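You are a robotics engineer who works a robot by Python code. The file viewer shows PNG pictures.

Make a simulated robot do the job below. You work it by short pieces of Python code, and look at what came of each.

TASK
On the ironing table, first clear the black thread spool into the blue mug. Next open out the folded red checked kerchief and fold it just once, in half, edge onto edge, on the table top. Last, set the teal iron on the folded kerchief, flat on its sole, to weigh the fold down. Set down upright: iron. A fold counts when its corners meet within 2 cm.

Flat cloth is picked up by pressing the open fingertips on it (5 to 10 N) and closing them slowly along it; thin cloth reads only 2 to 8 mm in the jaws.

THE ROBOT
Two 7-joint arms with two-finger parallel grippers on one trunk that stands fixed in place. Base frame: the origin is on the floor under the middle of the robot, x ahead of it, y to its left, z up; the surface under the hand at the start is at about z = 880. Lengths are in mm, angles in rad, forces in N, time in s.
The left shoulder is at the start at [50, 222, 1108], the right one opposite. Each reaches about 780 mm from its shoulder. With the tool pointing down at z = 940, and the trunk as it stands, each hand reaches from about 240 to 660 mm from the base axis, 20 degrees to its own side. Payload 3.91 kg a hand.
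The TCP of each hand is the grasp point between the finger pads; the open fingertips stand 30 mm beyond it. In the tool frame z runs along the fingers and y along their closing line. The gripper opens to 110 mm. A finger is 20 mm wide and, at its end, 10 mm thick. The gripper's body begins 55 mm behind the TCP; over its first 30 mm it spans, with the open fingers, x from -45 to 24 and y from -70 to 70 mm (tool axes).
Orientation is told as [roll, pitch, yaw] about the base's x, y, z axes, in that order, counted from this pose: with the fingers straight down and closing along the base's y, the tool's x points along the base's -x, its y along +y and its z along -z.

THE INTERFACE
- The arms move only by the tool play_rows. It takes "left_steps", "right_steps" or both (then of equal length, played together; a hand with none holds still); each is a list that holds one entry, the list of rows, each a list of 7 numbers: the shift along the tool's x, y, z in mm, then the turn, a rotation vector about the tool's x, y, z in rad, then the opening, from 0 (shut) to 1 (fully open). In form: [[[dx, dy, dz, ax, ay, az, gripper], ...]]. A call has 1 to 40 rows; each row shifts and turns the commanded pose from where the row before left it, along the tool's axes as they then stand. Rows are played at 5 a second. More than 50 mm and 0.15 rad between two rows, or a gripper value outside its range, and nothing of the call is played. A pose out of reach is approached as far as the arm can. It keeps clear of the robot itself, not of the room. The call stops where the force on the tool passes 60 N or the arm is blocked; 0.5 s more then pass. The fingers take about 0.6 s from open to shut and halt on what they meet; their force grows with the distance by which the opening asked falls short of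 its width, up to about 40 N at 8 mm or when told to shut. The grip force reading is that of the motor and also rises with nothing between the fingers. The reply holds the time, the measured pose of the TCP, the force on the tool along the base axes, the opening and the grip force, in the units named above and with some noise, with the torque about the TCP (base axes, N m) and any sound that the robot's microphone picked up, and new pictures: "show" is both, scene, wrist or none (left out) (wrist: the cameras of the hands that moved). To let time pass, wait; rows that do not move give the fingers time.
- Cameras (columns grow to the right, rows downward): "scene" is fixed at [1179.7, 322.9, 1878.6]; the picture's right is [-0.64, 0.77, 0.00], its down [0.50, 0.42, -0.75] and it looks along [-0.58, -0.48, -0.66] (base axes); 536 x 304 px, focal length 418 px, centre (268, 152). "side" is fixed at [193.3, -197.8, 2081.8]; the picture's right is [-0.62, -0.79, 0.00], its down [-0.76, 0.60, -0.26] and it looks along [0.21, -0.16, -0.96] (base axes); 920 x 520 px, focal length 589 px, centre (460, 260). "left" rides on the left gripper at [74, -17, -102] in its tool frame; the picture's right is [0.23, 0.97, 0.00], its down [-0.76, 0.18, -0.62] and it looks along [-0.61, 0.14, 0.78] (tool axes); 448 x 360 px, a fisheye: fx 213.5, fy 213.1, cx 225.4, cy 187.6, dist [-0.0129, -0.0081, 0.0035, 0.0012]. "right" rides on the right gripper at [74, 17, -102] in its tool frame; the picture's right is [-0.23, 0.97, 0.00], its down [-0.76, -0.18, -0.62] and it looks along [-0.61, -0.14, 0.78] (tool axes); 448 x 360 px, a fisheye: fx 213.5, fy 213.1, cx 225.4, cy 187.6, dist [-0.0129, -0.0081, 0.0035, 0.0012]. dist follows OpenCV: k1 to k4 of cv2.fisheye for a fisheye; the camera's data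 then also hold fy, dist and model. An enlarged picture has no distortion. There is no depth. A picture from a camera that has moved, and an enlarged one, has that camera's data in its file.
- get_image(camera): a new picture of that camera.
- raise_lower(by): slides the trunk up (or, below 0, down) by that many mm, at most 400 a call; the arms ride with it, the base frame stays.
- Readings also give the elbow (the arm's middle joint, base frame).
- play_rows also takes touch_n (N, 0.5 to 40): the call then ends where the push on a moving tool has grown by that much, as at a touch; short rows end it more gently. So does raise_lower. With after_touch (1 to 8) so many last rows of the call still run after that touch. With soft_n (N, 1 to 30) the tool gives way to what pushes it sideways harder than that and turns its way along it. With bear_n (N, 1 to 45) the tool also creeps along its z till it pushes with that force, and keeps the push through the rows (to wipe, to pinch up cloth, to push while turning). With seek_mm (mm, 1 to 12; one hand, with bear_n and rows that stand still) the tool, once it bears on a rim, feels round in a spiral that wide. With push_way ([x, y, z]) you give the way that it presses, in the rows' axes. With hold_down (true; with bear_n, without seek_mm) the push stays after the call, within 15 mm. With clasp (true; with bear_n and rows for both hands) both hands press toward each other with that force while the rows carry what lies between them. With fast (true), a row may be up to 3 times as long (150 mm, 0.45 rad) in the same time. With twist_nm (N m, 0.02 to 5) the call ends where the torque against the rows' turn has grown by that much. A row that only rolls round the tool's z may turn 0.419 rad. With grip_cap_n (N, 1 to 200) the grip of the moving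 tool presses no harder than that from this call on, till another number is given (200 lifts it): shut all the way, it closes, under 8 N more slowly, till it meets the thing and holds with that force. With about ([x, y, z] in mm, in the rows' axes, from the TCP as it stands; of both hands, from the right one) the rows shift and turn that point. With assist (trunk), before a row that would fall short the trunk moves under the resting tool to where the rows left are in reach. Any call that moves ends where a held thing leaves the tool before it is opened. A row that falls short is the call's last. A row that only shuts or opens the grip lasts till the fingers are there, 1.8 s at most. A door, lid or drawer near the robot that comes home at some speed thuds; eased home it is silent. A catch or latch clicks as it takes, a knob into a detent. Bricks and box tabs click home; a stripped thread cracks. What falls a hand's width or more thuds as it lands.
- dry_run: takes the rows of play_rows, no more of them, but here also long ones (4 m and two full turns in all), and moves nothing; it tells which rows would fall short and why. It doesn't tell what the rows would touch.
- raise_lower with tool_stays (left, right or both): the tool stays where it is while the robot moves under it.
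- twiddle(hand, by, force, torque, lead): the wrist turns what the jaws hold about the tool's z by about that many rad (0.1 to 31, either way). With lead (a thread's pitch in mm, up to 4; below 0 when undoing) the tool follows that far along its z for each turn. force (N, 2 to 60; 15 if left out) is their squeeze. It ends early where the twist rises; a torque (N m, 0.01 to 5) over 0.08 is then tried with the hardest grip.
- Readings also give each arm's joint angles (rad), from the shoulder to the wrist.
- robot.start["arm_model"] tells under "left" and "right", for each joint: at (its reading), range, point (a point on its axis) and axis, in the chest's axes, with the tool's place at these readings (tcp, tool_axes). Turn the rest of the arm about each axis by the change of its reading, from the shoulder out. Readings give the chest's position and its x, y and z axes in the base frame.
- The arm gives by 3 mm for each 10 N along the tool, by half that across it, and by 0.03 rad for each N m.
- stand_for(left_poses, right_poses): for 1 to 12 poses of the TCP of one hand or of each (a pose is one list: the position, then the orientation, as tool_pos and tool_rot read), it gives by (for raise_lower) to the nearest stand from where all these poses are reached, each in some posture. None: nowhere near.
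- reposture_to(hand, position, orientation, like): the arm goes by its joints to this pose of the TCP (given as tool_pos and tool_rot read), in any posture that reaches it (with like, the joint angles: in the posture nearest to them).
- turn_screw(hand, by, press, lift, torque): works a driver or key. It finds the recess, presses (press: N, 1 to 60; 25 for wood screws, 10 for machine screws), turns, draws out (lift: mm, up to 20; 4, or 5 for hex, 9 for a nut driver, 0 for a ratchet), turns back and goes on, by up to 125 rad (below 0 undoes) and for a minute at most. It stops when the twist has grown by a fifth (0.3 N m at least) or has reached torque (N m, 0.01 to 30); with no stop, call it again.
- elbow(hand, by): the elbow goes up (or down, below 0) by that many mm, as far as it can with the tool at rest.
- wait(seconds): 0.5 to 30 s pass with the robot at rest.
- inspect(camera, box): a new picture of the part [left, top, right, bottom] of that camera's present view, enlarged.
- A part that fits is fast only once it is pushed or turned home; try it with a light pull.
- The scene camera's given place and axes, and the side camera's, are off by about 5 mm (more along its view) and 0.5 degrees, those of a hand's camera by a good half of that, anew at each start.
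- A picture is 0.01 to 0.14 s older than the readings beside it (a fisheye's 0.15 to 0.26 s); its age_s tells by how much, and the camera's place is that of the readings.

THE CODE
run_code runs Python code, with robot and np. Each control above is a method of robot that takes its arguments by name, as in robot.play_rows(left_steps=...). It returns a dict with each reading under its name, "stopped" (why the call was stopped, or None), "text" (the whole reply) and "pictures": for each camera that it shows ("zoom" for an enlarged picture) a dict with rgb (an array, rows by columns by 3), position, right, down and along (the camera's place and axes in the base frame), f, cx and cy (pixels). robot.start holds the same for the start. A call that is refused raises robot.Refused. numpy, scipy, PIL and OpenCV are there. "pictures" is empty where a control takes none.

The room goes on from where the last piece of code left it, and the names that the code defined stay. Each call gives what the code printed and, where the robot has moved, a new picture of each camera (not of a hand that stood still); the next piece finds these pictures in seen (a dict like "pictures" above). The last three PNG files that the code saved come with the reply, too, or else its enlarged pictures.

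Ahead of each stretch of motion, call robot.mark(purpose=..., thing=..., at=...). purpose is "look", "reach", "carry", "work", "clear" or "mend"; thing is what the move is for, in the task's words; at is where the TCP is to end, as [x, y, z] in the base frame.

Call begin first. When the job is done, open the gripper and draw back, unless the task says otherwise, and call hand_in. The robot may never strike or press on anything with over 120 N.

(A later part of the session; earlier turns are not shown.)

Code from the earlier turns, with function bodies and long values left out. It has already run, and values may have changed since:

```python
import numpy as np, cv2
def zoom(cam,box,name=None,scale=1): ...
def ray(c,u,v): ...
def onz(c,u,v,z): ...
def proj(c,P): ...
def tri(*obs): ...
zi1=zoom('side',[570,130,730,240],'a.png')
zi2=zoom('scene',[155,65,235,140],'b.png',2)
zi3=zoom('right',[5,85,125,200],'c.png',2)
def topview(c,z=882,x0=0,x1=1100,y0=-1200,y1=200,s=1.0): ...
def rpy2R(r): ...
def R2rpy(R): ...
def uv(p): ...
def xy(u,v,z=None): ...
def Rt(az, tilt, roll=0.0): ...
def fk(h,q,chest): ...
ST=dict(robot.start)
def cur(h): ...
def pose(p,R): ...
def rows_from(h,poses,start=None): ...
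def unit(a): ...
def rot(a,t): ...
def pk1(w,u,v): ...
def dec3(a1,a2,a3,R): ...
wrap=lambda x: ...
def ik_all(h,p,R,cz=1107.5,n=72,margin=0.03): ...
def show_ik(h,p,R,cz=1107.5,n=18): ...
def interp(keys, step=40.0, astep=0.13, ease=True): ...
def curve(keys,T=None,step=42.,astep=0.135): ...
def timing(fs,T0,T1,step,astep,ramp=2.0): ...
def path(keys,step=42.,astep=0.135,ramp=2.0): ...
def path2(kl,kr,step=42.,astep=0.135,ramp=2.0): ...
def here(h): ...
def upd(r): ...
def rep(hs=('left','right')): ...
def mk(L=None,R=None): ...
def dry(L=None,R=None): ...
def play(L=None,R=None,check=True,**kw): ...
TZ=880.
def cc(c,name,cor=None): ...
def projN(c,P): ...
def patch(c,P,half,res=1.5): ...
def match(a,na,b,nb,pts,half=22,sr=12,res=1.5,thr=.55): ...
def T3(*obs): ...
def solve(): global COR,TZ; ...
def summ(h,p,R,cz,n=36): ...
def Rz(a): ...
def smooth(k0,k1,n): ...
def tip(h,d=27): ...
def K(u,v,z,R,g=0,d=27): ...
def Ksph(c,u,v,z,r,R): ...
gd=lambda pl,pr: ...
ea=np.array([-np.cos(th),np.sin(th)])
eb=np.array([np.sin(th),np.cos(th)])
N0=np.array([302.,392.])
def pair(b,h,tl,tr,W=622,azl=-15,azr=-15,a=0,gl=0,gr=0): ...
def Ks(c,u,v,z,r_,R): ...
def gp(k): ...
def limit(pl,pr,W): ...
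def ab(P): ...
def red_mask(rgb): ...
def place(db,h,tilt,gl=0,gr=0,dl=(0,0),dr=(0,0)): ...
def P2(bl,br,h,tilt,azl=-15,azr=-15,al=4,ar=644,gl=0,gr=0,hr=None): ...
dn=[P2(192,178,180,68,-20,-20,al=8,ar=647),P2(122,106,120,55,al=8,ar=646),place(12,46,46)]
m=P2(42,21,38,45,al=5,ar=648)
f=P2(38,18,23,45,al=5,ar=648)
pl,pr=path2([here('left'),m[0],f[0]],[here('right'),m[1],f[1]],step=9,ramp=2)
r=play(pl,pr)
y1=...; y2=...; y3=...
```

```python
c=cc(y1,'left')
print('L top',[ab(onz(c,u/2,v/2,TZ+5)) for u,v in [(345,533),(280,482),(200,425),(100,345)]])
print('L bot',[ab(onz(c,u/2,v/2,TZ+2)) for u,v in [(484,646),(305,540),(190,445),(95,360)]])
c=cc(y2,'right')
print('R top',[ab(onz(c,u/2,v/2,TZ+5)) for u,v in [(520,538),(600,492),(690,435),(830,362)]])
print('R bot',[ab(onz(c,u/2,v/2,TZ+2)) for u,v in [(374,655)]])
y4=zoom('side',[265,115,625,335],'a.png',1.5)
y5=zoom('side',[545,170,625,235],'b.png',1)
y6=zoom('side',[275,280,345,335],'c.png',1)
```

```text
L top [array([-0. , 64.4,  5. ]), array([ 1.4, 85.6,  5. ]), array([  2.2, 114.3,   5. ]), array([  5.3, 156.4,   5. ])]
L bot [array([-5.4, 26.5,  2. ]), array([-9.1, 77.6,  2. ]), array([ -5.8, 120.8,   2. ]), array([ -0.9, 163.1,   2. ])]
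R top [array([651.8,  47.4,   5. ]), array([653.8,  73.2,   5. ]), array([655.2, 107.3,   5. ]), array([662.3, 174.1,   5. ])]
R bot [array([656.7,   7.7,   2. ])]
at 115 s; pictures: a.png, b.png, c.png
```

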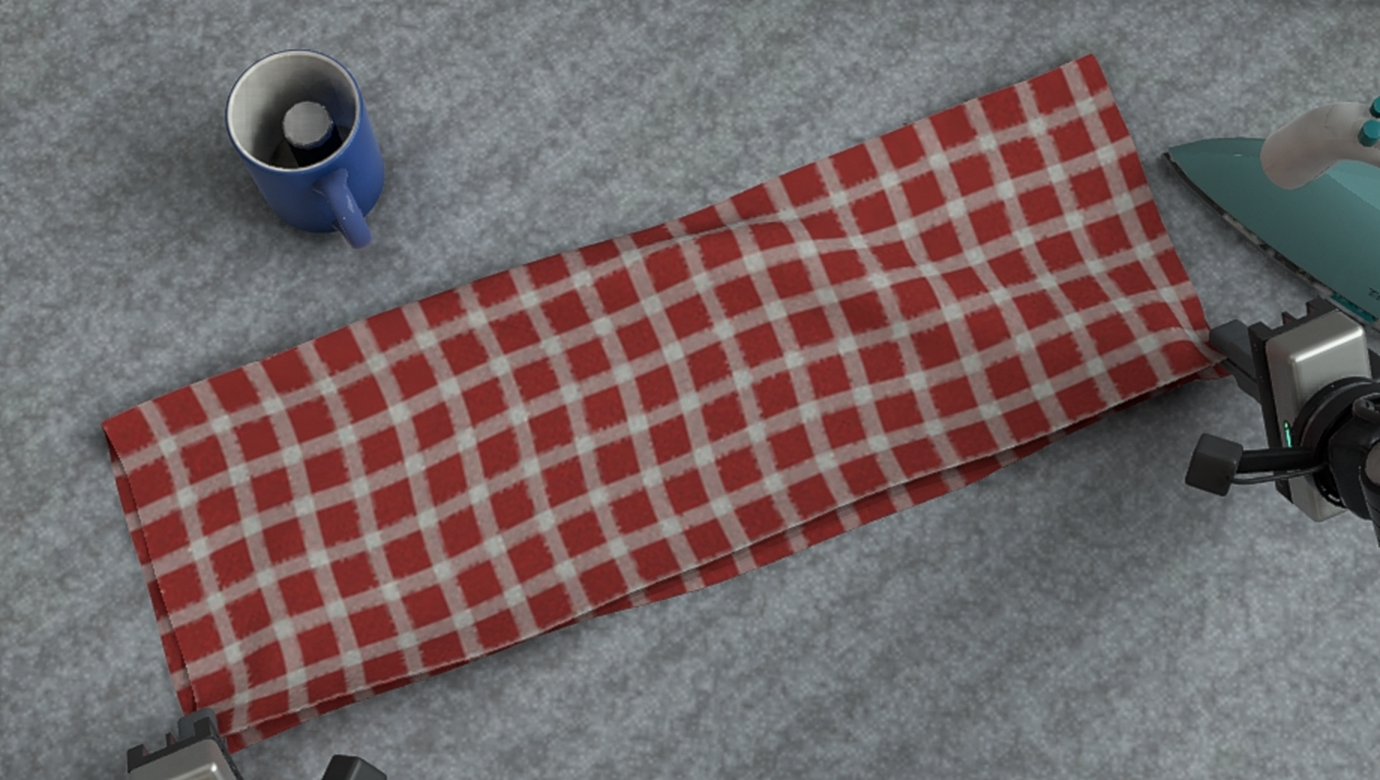

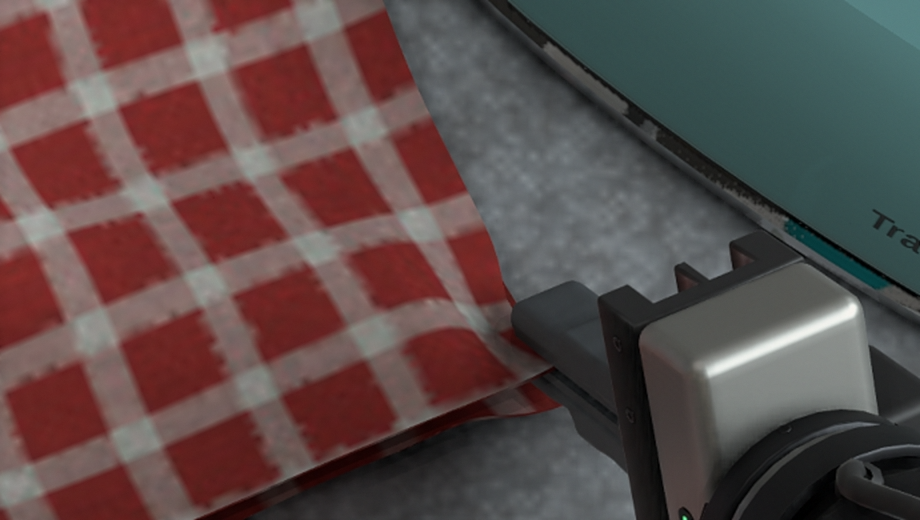

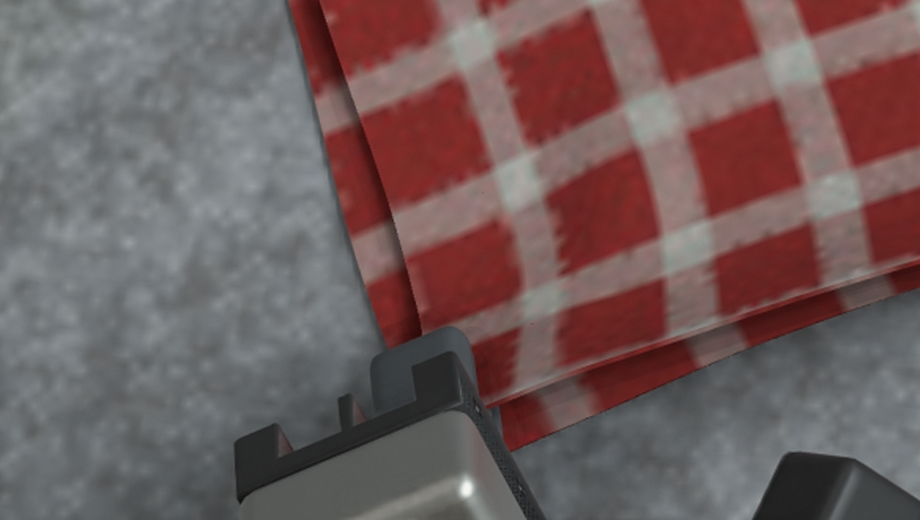

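```python
def release(h,ends):
    p,R,g=here(h);s=np.sign(R[2,1]);up=R[:,1]*s
    out=[(p+up*2.5,R,.07),(p+up*5,R,.12),(p+up*5-R[:,2]*8,R,.14),(p+up*3-R[:,2]*24,R,.16),(p+up*2-R[:,2]*48,R,.2)]
    return out+[(p-R[:,2]*d+[0,0,dz],R,gg) for d,dz,gg in ends]
pl=release('left',[(80,4,.3),(112,10,.4),(135,16,.5),(145,20,.55)])
pr=release('right',[(68,14,.3),(82,36,.4),(88,56,.5),(90,66,.55)])
robot.mark(purpose='clear',thing='red checked kerchief',at=[float(x) for x in pr[-1][0]])
r=play(pl,pr)
if r:
    y4=zoom('side',[265,115,625,335],'a.png',1.5)
    y1=zoom('left',[170,60,330,190],'b.png',2)
    y2=zoom('right',[150,60,310,200],'c.png',2)
```

```text
left pos [ 411.7  -45.3 1042.3] uv [ 259.  323. 1042.] z-axis [ 0.68 -0.18 -0.71] F [-0.3, -0.2, -1.0] w 61.1 gf 0.0 elbow [334.1, 227.3, 1329.6] q [1.925, 0.086, -2.073, 2.066, -2.314, 1.19, 0.438]
right pos [ 262.3 -673.5 1046.9] uv [-291.  662. 1047.] z-axis [ 0.68 -0.19 -0.71] F [0.3, -0.6, 0.1] w 60.7 gf 0.0 elbow [-58.8, -482.2, 1330.4] q [0.85, 2.147, -1.522, 1.648, -0.398, 0.337, -2.578]
t 117.4 chest [-0.7, -0.9, 1235.2] stopped None
  > left joints allow a turn about the tool's z of: [2.094, -3.316]
  > right joints allow a turn about the tool's z of: [6.283, -0.873]
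at 117 s; pictures: scene, right, left, side, a.png, b.png, c.png
```

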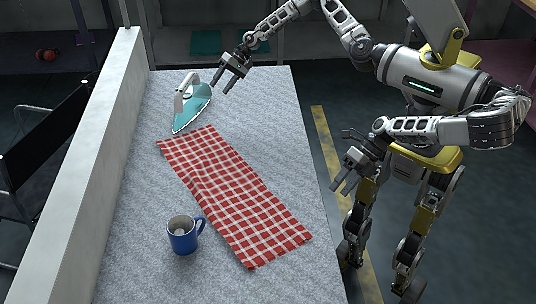

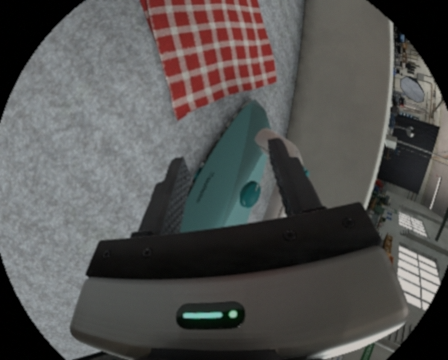

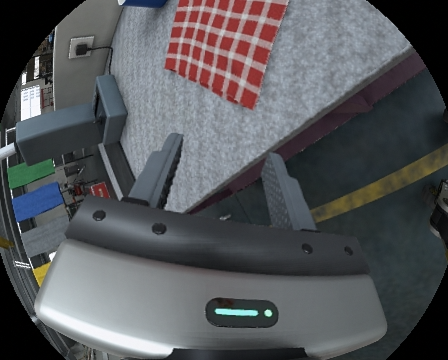

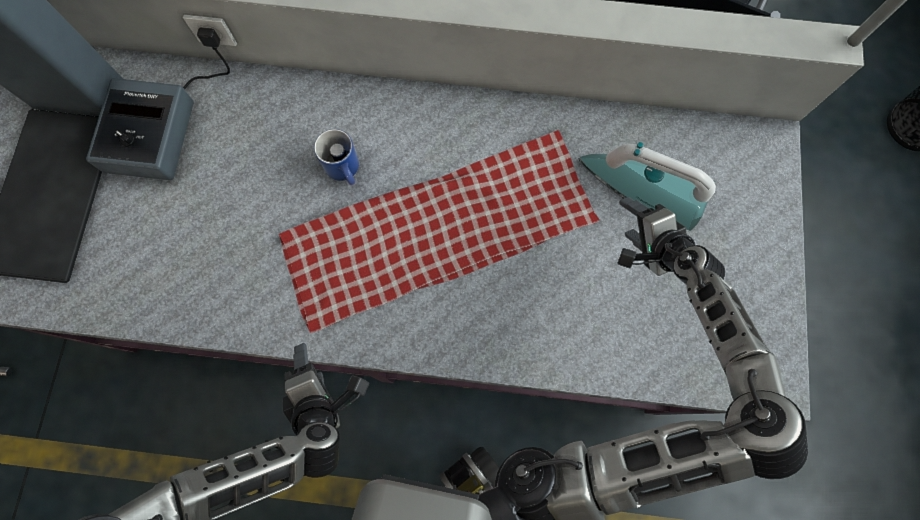

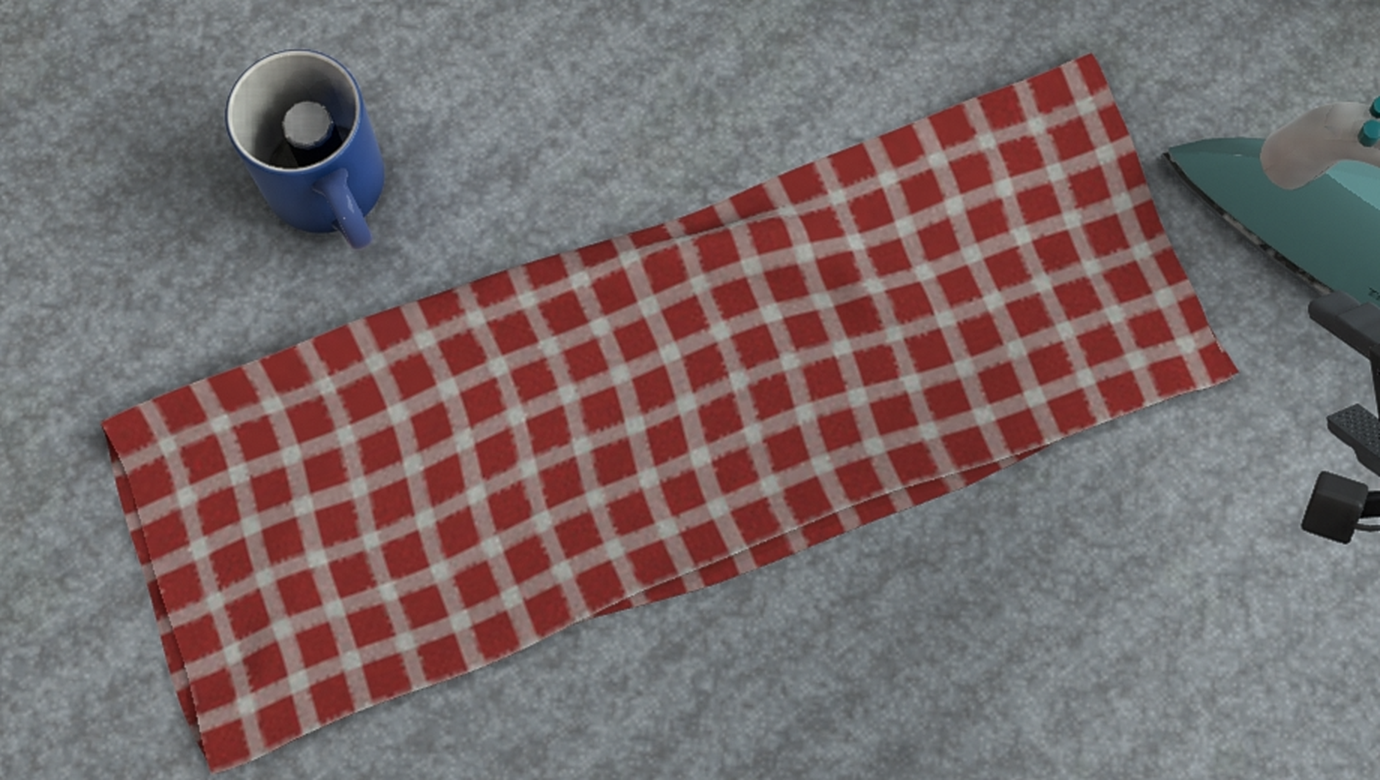

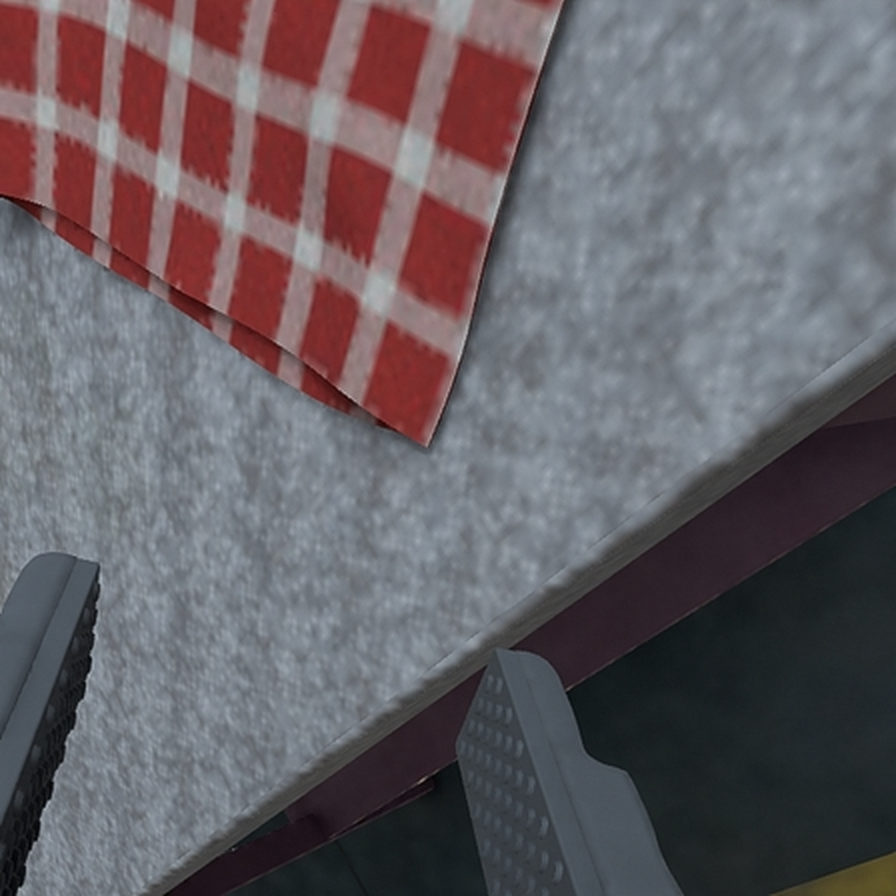

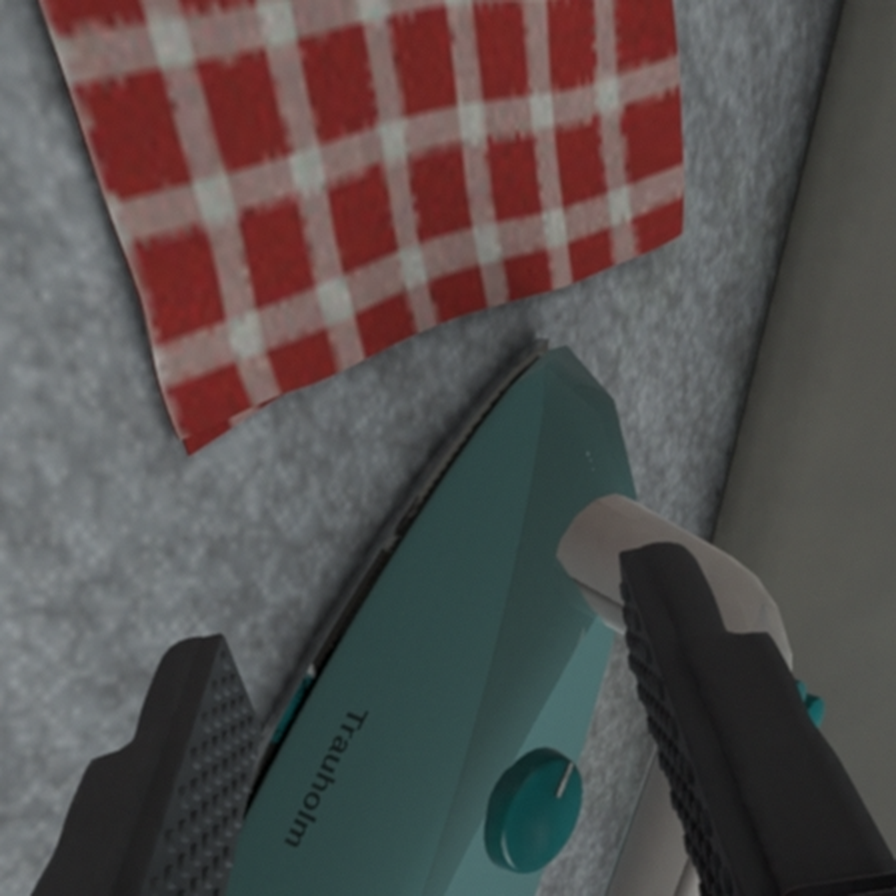

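```python
y5=zoom('side',[290,305,340,340],'a.png',1)
y6=zoom('side',[572,200,622,235],'b.png',1)
y7=zoom('scene',[288,222,324,250],'c.png',2)
print('top L',ab(onz(cc(y4,'side'),212/1.5,773/1.5,TZ+3)),ab(onz(cc(y1,'left'),427/2,447/2,TZ+3)),'bot L?',ab(onz(cc(y1,'left'),383/2,426/2,TZ+2)))
print('top R',ab(onz(cc(y4,'side'),1239/1.5,372/1.5,TZ+3)),ab(onz(cc(y2,'right'),189/2,454/2,TZ+3)))
```

```text
top L [-1.3 20.3  3. ] [-6.6 22.7  3. ] bot L? [-7.4 41.2  2. ]
top R [651.6   4.3   3. ] [655.2   5.6   3. ]
at 117 s; pictures: a.png, b.png, c.png
```

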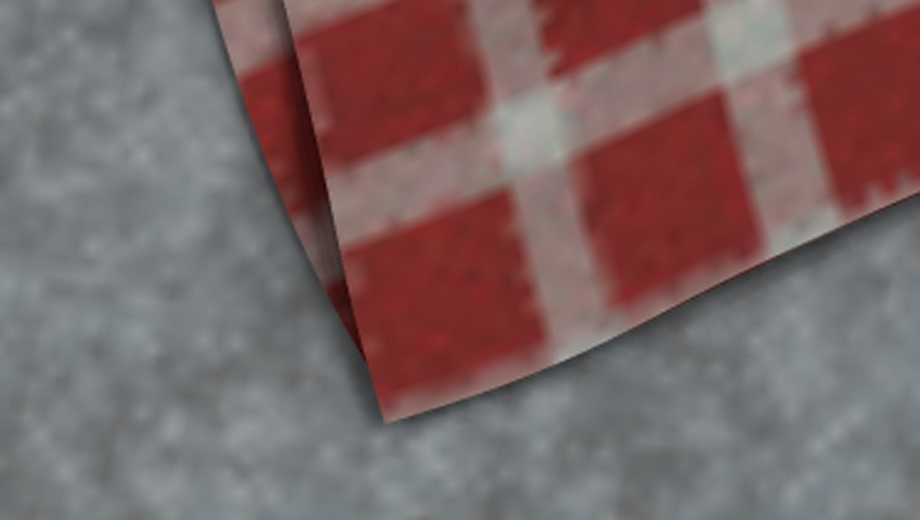

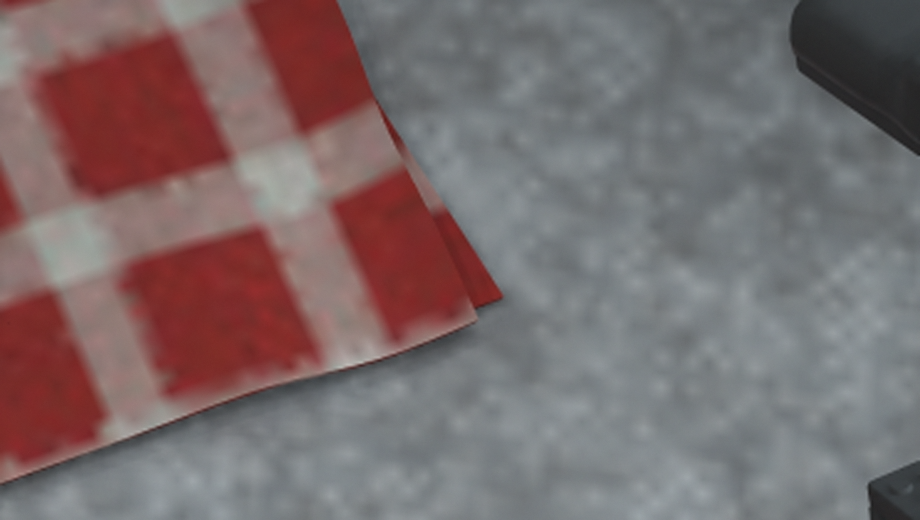

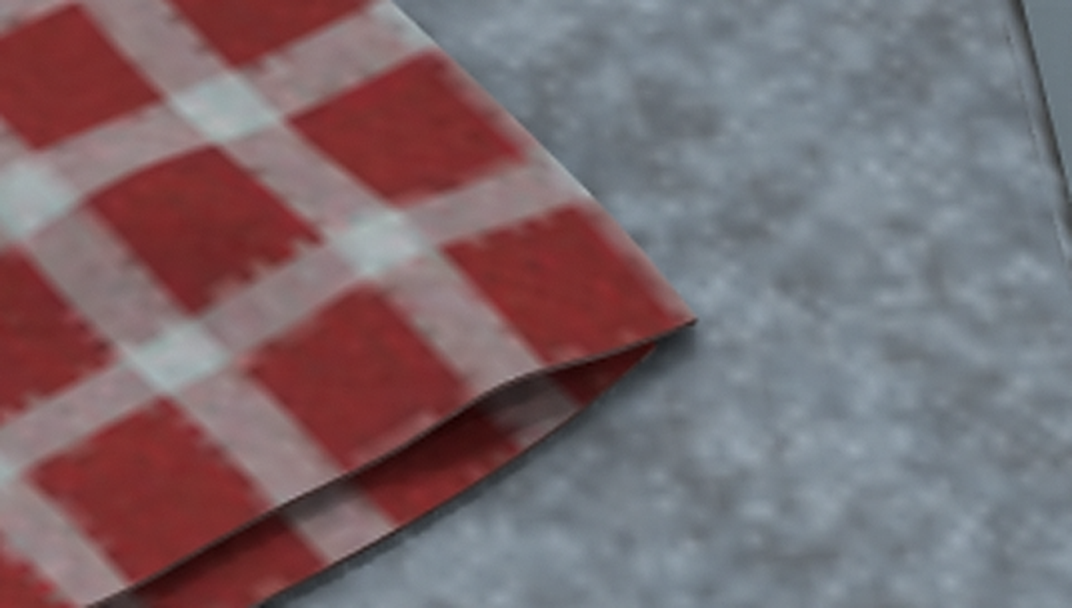

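```python
def plane(c,a,b):
    o,d1=ray(c,*a);_,d2=ray(c,*b);n=unit(np.cross(d1,d2));return n,n@o
pl_=[plane(cc(zi1,'side'),(470,134),(660,211)),plane(cc(zi2,'scene'),(440/2,172/2),(492/2,100/2)),plane(cc(zi3,'right'),(260/2,745/2),(390/2,818/2))]
Nn=np.array([p[0] for p in pl_]);dd=np.array([p[1] for p in pl_]);ax=np.linalg.svd(Nn)[2][-1];ax*=np.sign(ax[0]);print('axis',ax,np.degrees(np.arctan2(ax[1],ax[0])))
for x in (260,300,340,370):
    s_=np.linalg.lstsq(np.vstack([Nn,[1,0,0]]),np.r_[dd,x],rcond=None)[0];print(s_,Nn@s_-dd)
c=cc(zi1,'side')
print('width',np.linalg.norm(onz(c,562,134,1003)-onz(c,537,199,1003)))
print('dial',T3((zi1,'side',482,196),(zi2,'scene',473/2,245/2),(zi3,'right',421/2,768/2)))
tipI=T3((zi1,'side',121,135),(zi2,'scene',362/2,556/2))[0];print('tip',tipI)
hd=unit([ax[0],ax[1],0]);nd=np.array([-hd[1],hd[0],0])
for n,(u,v,z) in dict(s1=(200,218,881),s2=(345,328,881),s3=(480,410,881),soleend=(588,459,881),heel=(655,475,890),heeltop=(735,340,950),postF=(290,145,945),postR=(710,300,955),btn=(408,86,1023),dial=(482,196,962)).items():
    P=onz(c,u,v,z)-tipI;print(n,round(P@hd),round(P@nd))
y1=zoom('side',[570,130,730,240],'a.png')
```

```text
axis [0.88 0.47 0.04] 28.302011925013957
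[ 260.   -841.2  1025.66] [-0.13  0.17  0.04]
[ 300.   -819.66 1027.26] [-0.15  0.19  0.05]
[ 340.   -798.12 1028.86] [-0.17  0.22  0.05]
[ 370.   -781.96 1030.07] [-0.18  0.24  0.06]
width 32.43385663308403
dial (array([ 323.5, -818. ,  962.1]), [2.6, 1.6, 1.3])
tip [ 461.9 -750.9  886.7]
s1 -48 22
s2 -128 47
s3 -198 60
soleend -250 63
heel -278 63
heeltop -276 18
postF -69 5
postR -260 7
btn -99 3
dial -153 4
at 117 s; pictures: a.png
```

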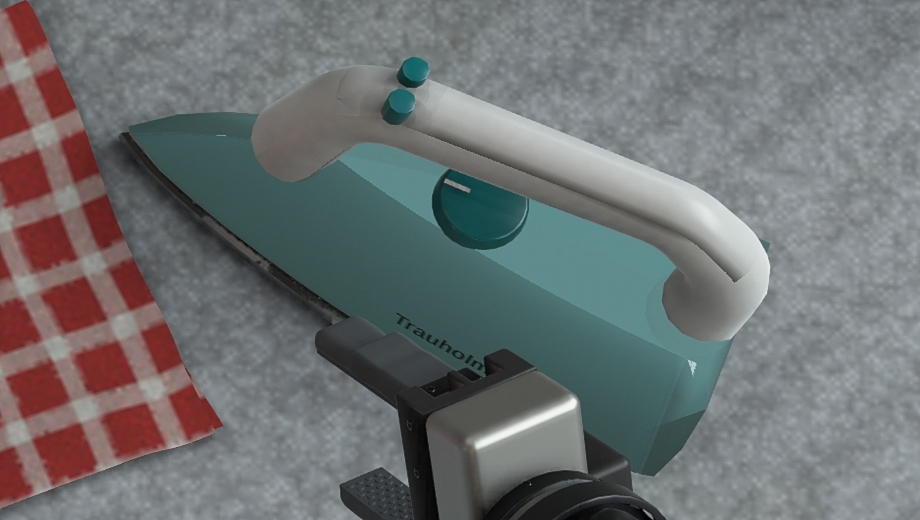

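```python
azI=26.1;hd=np.array([np.cos(np.radians(azI)),np.sin(np.radians(azI)),0]);nd=np.array([-hd[1],hd[0],0])
def onmid(c,u,v):
    o,d=ray(c,u,v);P=o+d*((tipI-o)@nd)/(d@nd);return P
for cn,c,pts in (('side',cc(zi1,'side'),[(470,134),(550,167),(660,211),(562,134),(537,199)]),('right',cc(zi3,'right'),[(260/2,745/2),(330/2,786/2),(390/2,818/2)])):
    for u,v in pts: P=onmid(c,u,v);print(cn,P,round((P-tipI)@hd))
HC=tipI-165*hd;HC[2]=1003
for t in (25,30,35):
  for ro in (90,270):
    Rg=Rt(azI-90,t,ro);print(t,ro,Rg[:,0],summ('right',HC-8*Rg[:,2],Rg,1235,n=24))
```

```text
side [ 343.58 -808.87 1009.02] -132
side [ 311.85 -824.41 1009.74] -167
side [ 268.99 -845.41 1011.72] -215
side [ 316.27 -822.24 1037.25] -162
side [ 307.76 -826.41  981.38] -172
right [ 267.34 -846.22 1020.48] -217
right [ 306.38 -827.09 1022.18] -173
right [ 342.31 -809.49 1021.27] -133
25 90 [ 0.9   0.44 -0.  ] d575 -150 -135 -120 -105 -90 -75 -60 -45 -30 15* 30* 60 75 90 105 120 135 150
25 270 [-0.9  -0.44  0.  ] d574 -150 -135 -120 -105 -90 -75 -60 -45 -30 15* 30* 60 75 90 105 120 135 150
30 90 [ 0.9   0.44 -0.  ] d560 -150 -135 -120 -105 -90 -75 -60 -45 -30 -15 -15* 0* 15* 30* 45* 60* 75 90 105 120 135 150
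30 270 [-0.9  -0.44  0.  ] d560 -150 -135 -120 -105 -90 -75 -60 -45 -30 -15 -15* 0* 15* 30* 45* 60* 75 90 105 120 135 150
35 90 [ 0.9   0.44 -0.  ] d547 -150 -135 -120 -105 -90 -75 -60 -45 -30 -15 -15* 0 0* 15* 30* 45* 60* 75 75* 90 105 120 135 150
35 270 [-0.9  -0.44  0.  ] d547 -150 -135 -120 -105 -90 -75 -60 -45 -30 -15 -15* 0 0* 15* 30* 45* 60* 75 75* 90 105 120 135 150
at 117 s; pictures: none, as the robot has not moved
```

```python
HC=tipI-165*hd;HC[2]=1007
Rg=Rt(azI-90,32,90);pre=HC-78*Rg[:,2]
p,R,g=here('right')
pr=path([(p,R,g),((p+pre)/2+[0,0,18],Rt(-40,38,90),.62),(pre,Rg,.66)],step=30)
Rp=Rt(-15,32,90);PL=np.r_[xy(*(N0+ea*345+eb*128)),1012]
seq=[(HC-8*Rg[:,2],Rg,.66),(HC-8*Rg[:,2]+[0,0,70],Rg,.66),(PL-8*Rp[:,2]+[0,0,70],Rp,.66),(PL-8*Rp[:,2],Rp,.66)]
print(len(pr),dry(R=pr+seq))
robot.mark(purpose='reach',thing='teal iron, handle',at=[float(x) for x in HC-8*Rg[:,2]])
r=play(R=pr)
if r:
    y1=zoom('right',[110,20,350,230],'a.png',2)
    y2=zoom('scene',[160,45,240,135],'b.png',2)
```

```text
9 every row is in reach
right pos [ 295.9 -787.6 1073.1] uv [-348.  766. 1073.] z-axis [ 0.24 -0.47 -0.85] F [0.1, -0.4, 0.1] w 71.7 gf 0.1 elbow [137.3, -473.5, 1373.8] q [-0.476, 2.194, -0.85, 1.126, -0.176, 0.45, -1.529]
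t 119.7 chest [-0.5, -0.8, 1235.3] stopped None
  > right joints allow a turn about the tool's z of: [5.236, -1.92]
at 120 s; pictures: scene, right, side, a.png, b.png
```

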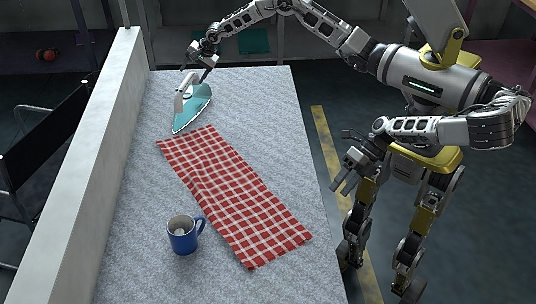

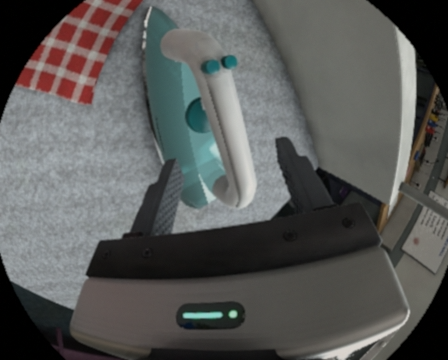

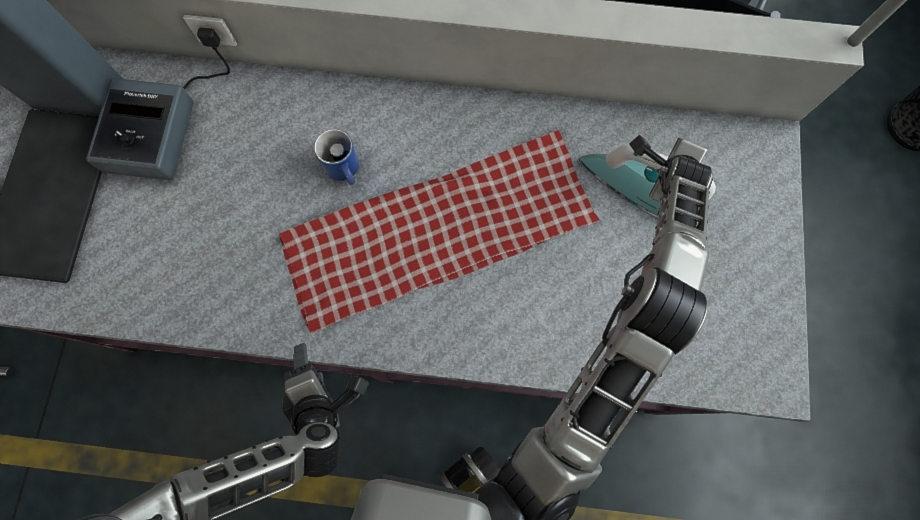

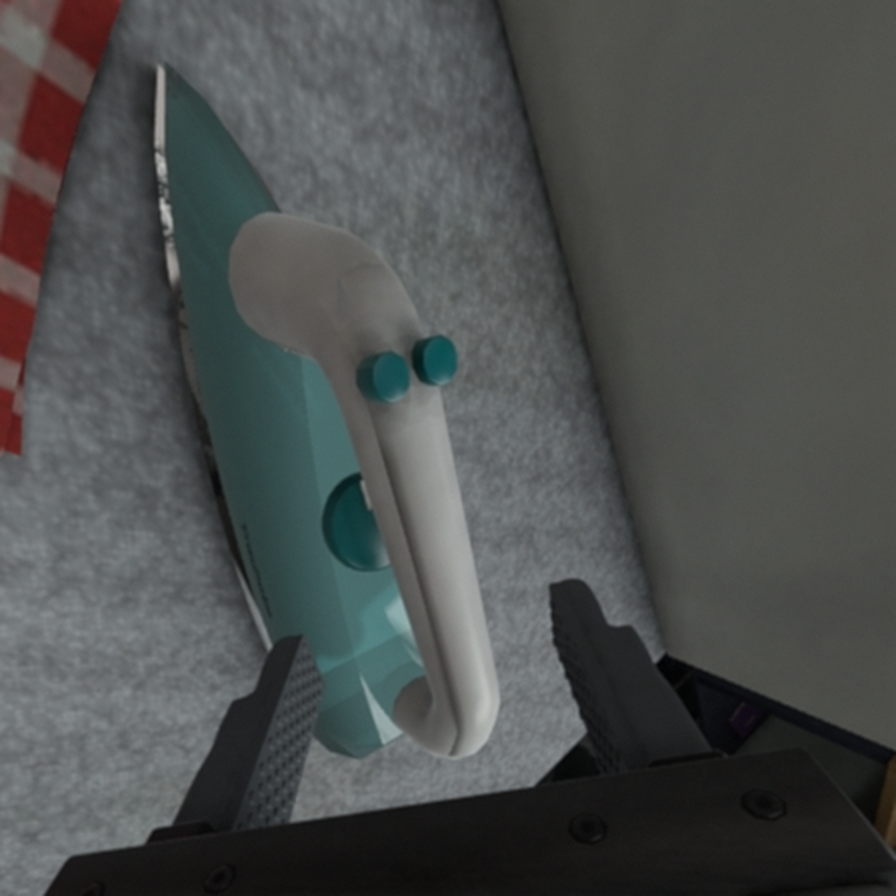

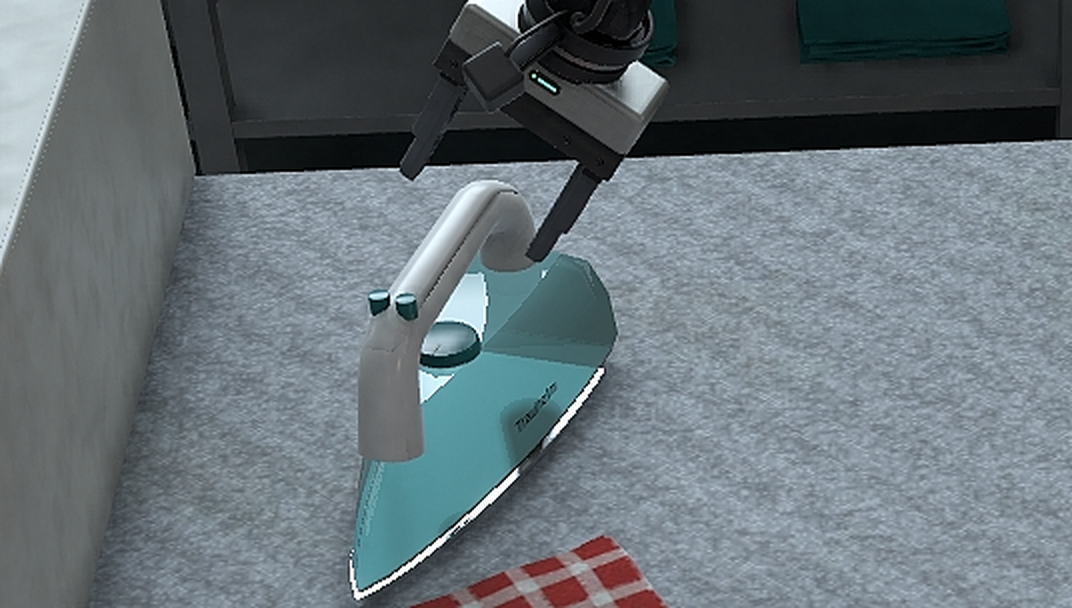

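```python
p,R,g=here('right');c=cc(y1,'right')
for u,v in [(400,420),(417,500),(455,650),(372,500),(462,500)]:
    P=onmid(c,u/2,v/2);print(P,round((P-tipI)@hd),R.T@(P-p))
print('btn',T3((y1,'right',389/2,376/2),(zi1,'side',401,102),(zi2,'scene',422/2,197/2)),T3((y1,'right',439/2,358/2),(zi1,'side',415,69),(zi2,'scene',388/2,192/2)))
print('tip',T3((y1,'right',160/2,65/2),(zi1,'side',121,135),(zi2,'scene',362/2,556/2)))
c=cc(y2,'scene')
for u,v in [(440,263),(462,230),(421,250),(459,276)]: P=onmid(c,u/2,v/2);print('scene',P,round((P-tipI)@hd))
print('fingers',[R.T@(onz(cc(y1,'right'),u/2,v/2,(p+R@[7,y,30])[2])-p) for u,v,y in [(304,635,-36),(551,584,36)]])
```

```text
[ 359.99 -800.83 1015.93] -113 [51.21  4.09 70.08]
[ 338.53 -811.34 1015.03] -137 [27.31  3.64 70.66]
[ 286.51 -836.82 1017.99] -195 [-30.59   5.25  67.71]
[ 334.08 -813.52  977.49] -142 [ 22.09 -16.04 102.6 ]
[ 341.78 -809.74 1042.52] -134 [31.13 18.05 47.29]
btn (array([ 369.1, -789.5, 1023.4]), [2.1, 1.5, 1.0]) (array([ 376.6, -804.1, 1023.9]), [2.0, 1.4, 0.8])
tip (array([ 462.1, -752.9,  885.5]), [2.3, 1.8, 1.0])
scene [ 317.99 -821.4  1009.28] -160
scene [ 287.59 -836.3  1011.19] -194
scene [ 336.64 -812.26 1030.38] -139
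scene [ 298.65 -830.88  987.39] -182
fingers [array([  8.1 , -35.35,  30.41]), array([ 7.65, 38.49, 31.54])]
at 120 s; pictures: none, as the robot has not moved
```

```python
pg=p+R@[-2,2.5,66]
pr=path([(p,R,g),(pg,R,.52)],step=22)+[(pg,R,.38),(pg,R,.28),(pg,R,0)]
r=play(R=pr)
if r:
    y1=zoom('right',[110,20,350,230],'a.png',2)
    y2=zoom('scene',[160,55,240,140],'b.png',2)
```

```text
right pos [ 309.7 -821.2 1017.6] uv [-362.  800. 1018.] z-axis [ 0.23 -0.47 -0.85] F [-0.6, 3.7, -0.2] w 29.0 gf 40.9 elbow [148.1, -494.8, 1299.9] q [-0.841, 2.002, -0.501, 0.791, -0.213, 0.525, -1.545]
t 122.2 chest [-0.5, -0.8, 1235.2] stopped None
  > right joints allow a turn about the tool's z of: [4.887, -1.745]
at 122 s; pictures: scene, right, side, a.png, b.png
```

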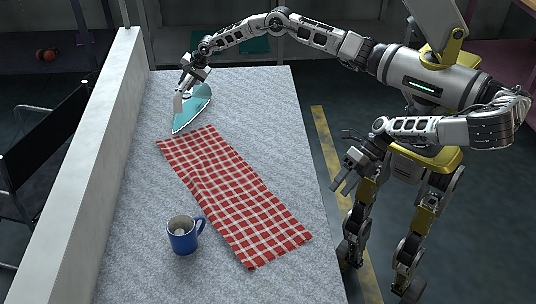

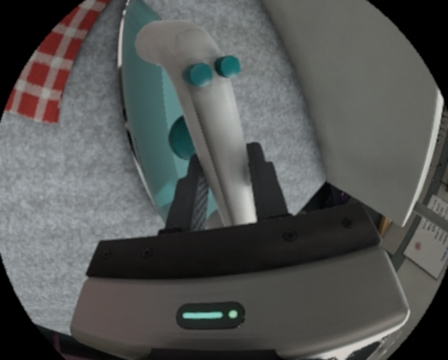

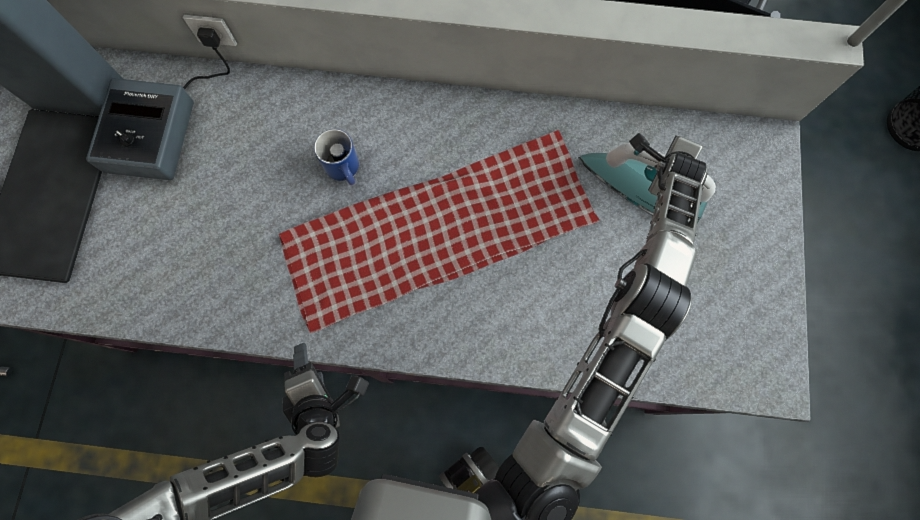

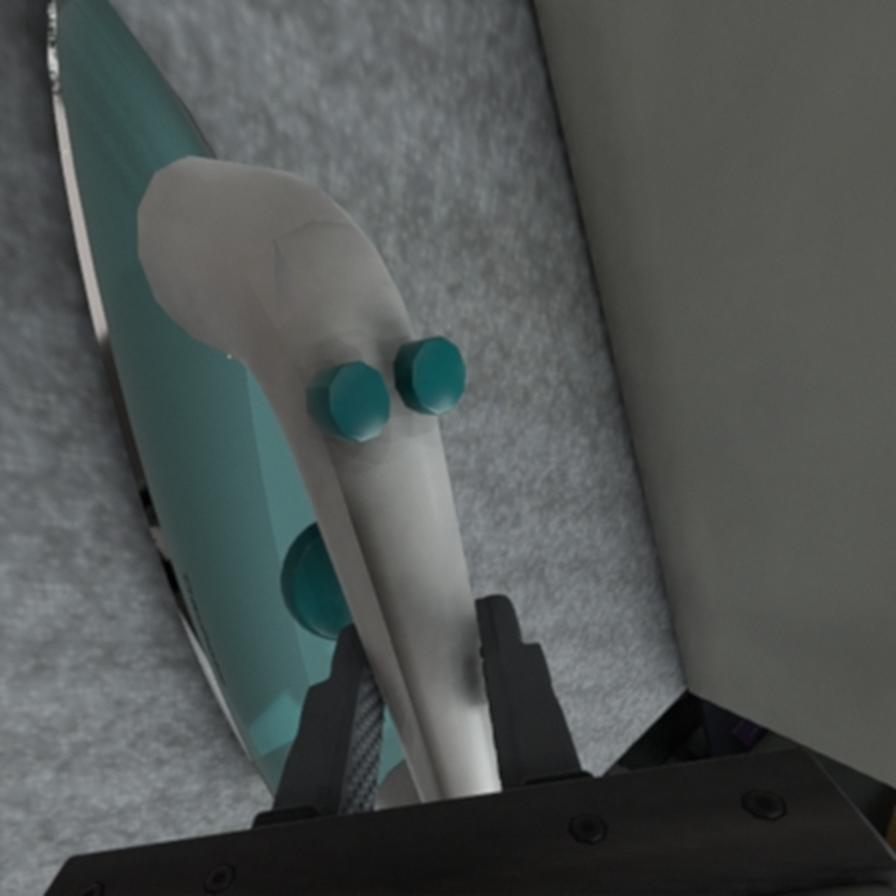

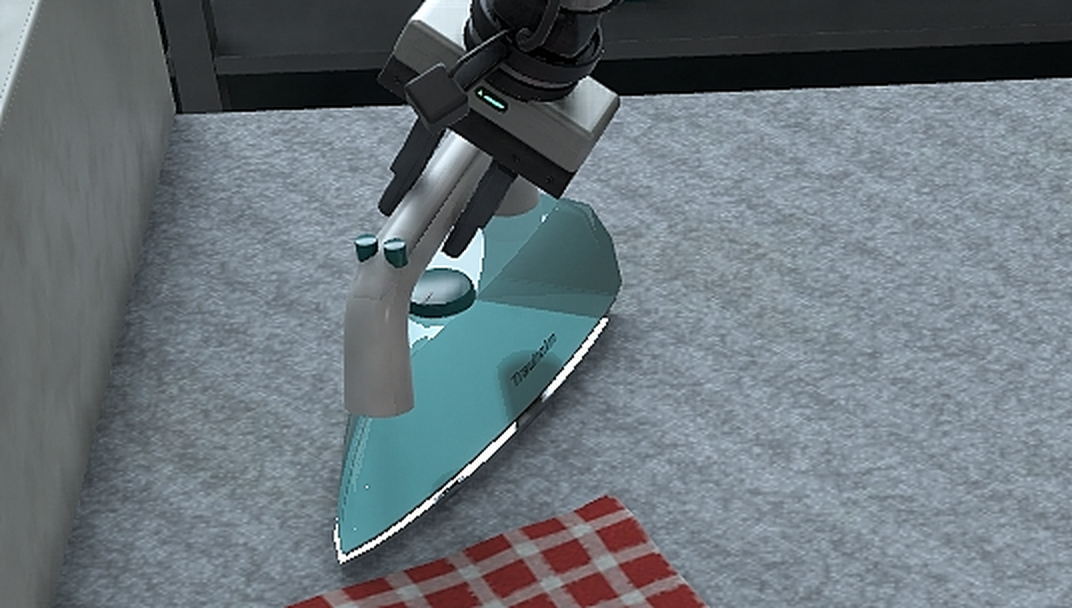

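```python
pI,RI,g=here('right');yI=y1
robot.mark(purpose='carry',thing='teal iron',at=[float(x) for x in PL-10*Rp[:,2]])
pr=[(pI+np.array([0,dy,dz]),RI,0) for dy,dz in ((0,5),(0,16),(2,33),(5,50),(8,62),(10,68))]
r=play(R=pr)
if r:
    y1=zoom('right',[110,20,350,230],'a.png',2)
    y2=zoom('scene',[155,45,240,140],'b.png',2)
    print(ST['right_ft_torque'])
```

```text
right pos [ 310.2 -809.6 1086.4] uv [-353.  792. 1086.] z-axis [ 0.23 -0.47 -0.85] F [1.3, -0.3, -12.6] w 29.0 gf 39.5 elbow [138.6, -481.0, 1352.1] q [-0.552, 2.133, -0.738, 0.923, -0.234, 0.583, -1.504]
t 124.7 chest [0.8, -2.3, 1236.0] stopped None
  > right joints allow a turn about the tool's z of: [5.061, -1.745]
[-0.01, 0.2, -0.01]
at 125 s; pictures: scene, right, side, a.png, b.png
```

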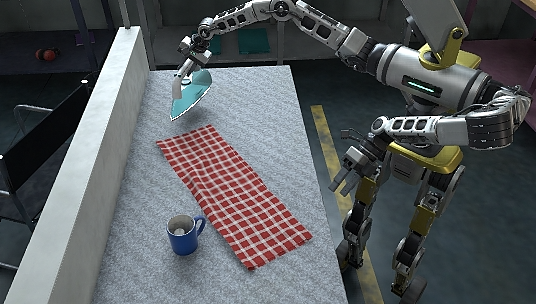

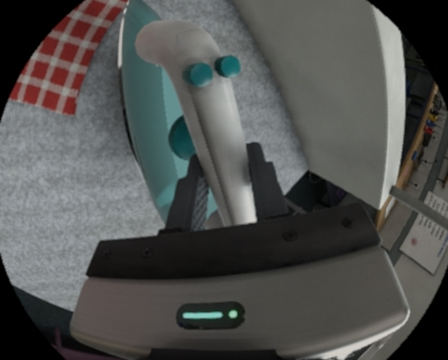

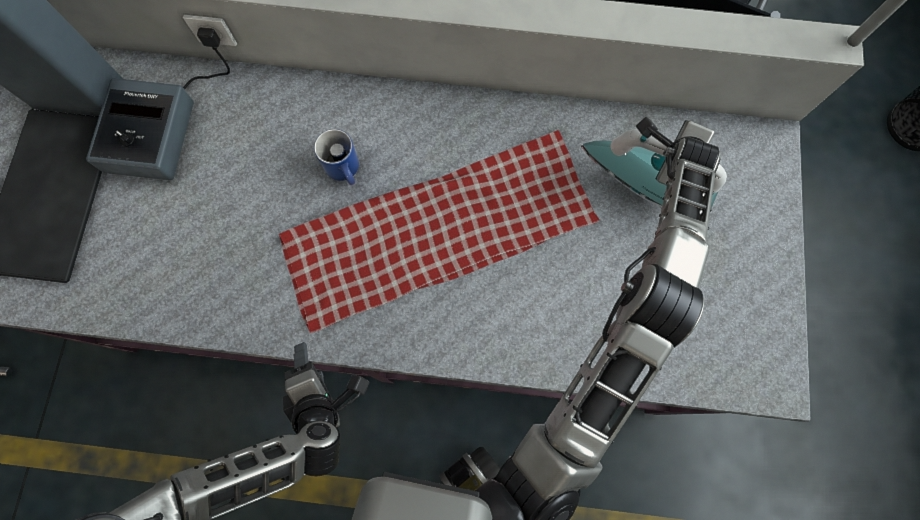

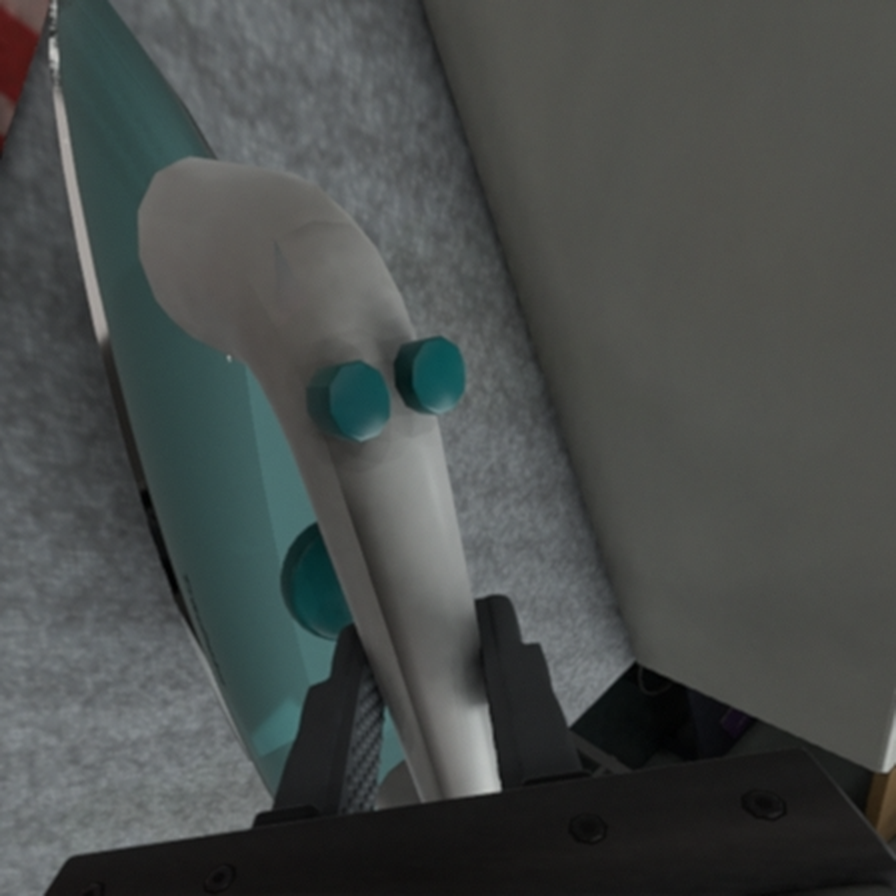

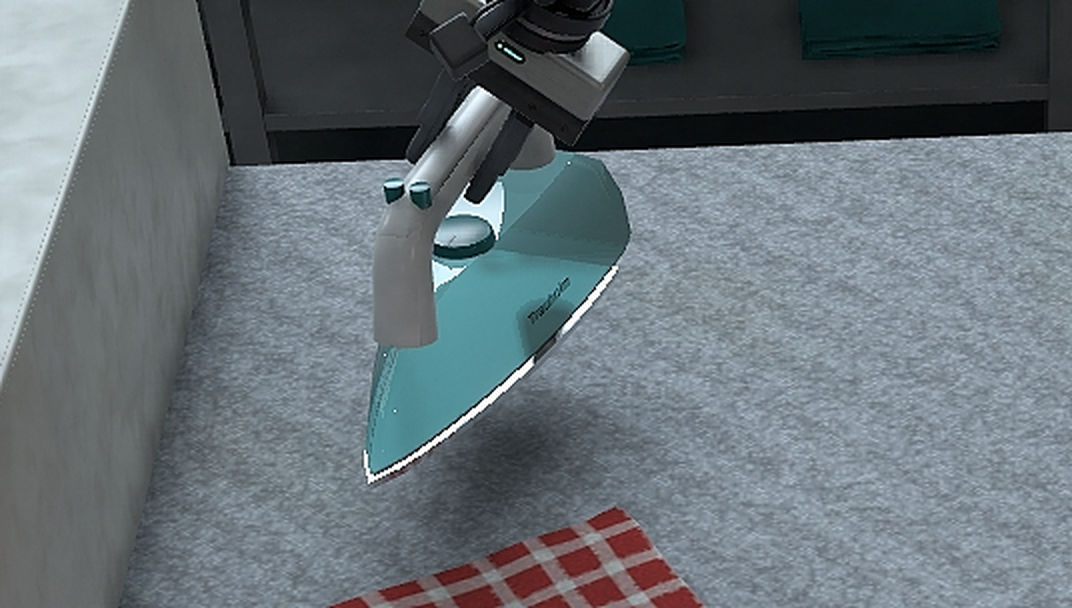

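```python
p,R,g=here('right');dyaw=47.6
Rf=Rz(dyaw)@RI
hc_off=(np.r_[(tipI-167*hd)[:2],0]+np.r_[-nd[:2]*1.5,0]-np.r_[pI[:2],0])
tgt=np.r_[xy(*(N0+ea*345+eb*130)),0]-Rz(dyaw)@hc_off;tgt[2]=pI[2]+4
keys=[(p,R,0),((p+tgt)/2*[1,1,0]+[0,0,1092],Rz(dyaw*.55)@RI,0),(tgt+[-3,-8,66],Rf,0),(tgt+[0,0,28],Rf,0)]
pr=path(keys,step=36,ramp=3);print(len(pr),tgt)
r=play(R=pr)
if r:
    y2=zoom('scene',[160,110,300,240],'b.png',2)
    y1=zoom('side',[340,140,560,300],'a.png',1.3)
```

```text
16 [ 521.73 -429.62 1021.6 ]
right pos [ 520.5 -430.5 1048. ] uv [  64.  672. 1048.] z-axis [ 0.51 -0.15 -0.85] F [-0.9, -0.1, -12.3] w 29.0 gf 40.1 elbow [224.6, -387.9, 1415.6] q [-0.691, 2.559, -0.096, 1.698, -1.257, 0.23, -0.677]
t 129.0 chest [1.4, -0.9, 1238.2] stopped None
  > right joints allow a turn about the tool's z of: [3.665, -2.269]
at 129 s; pictures: scene, right, side, b.png, a.png
```

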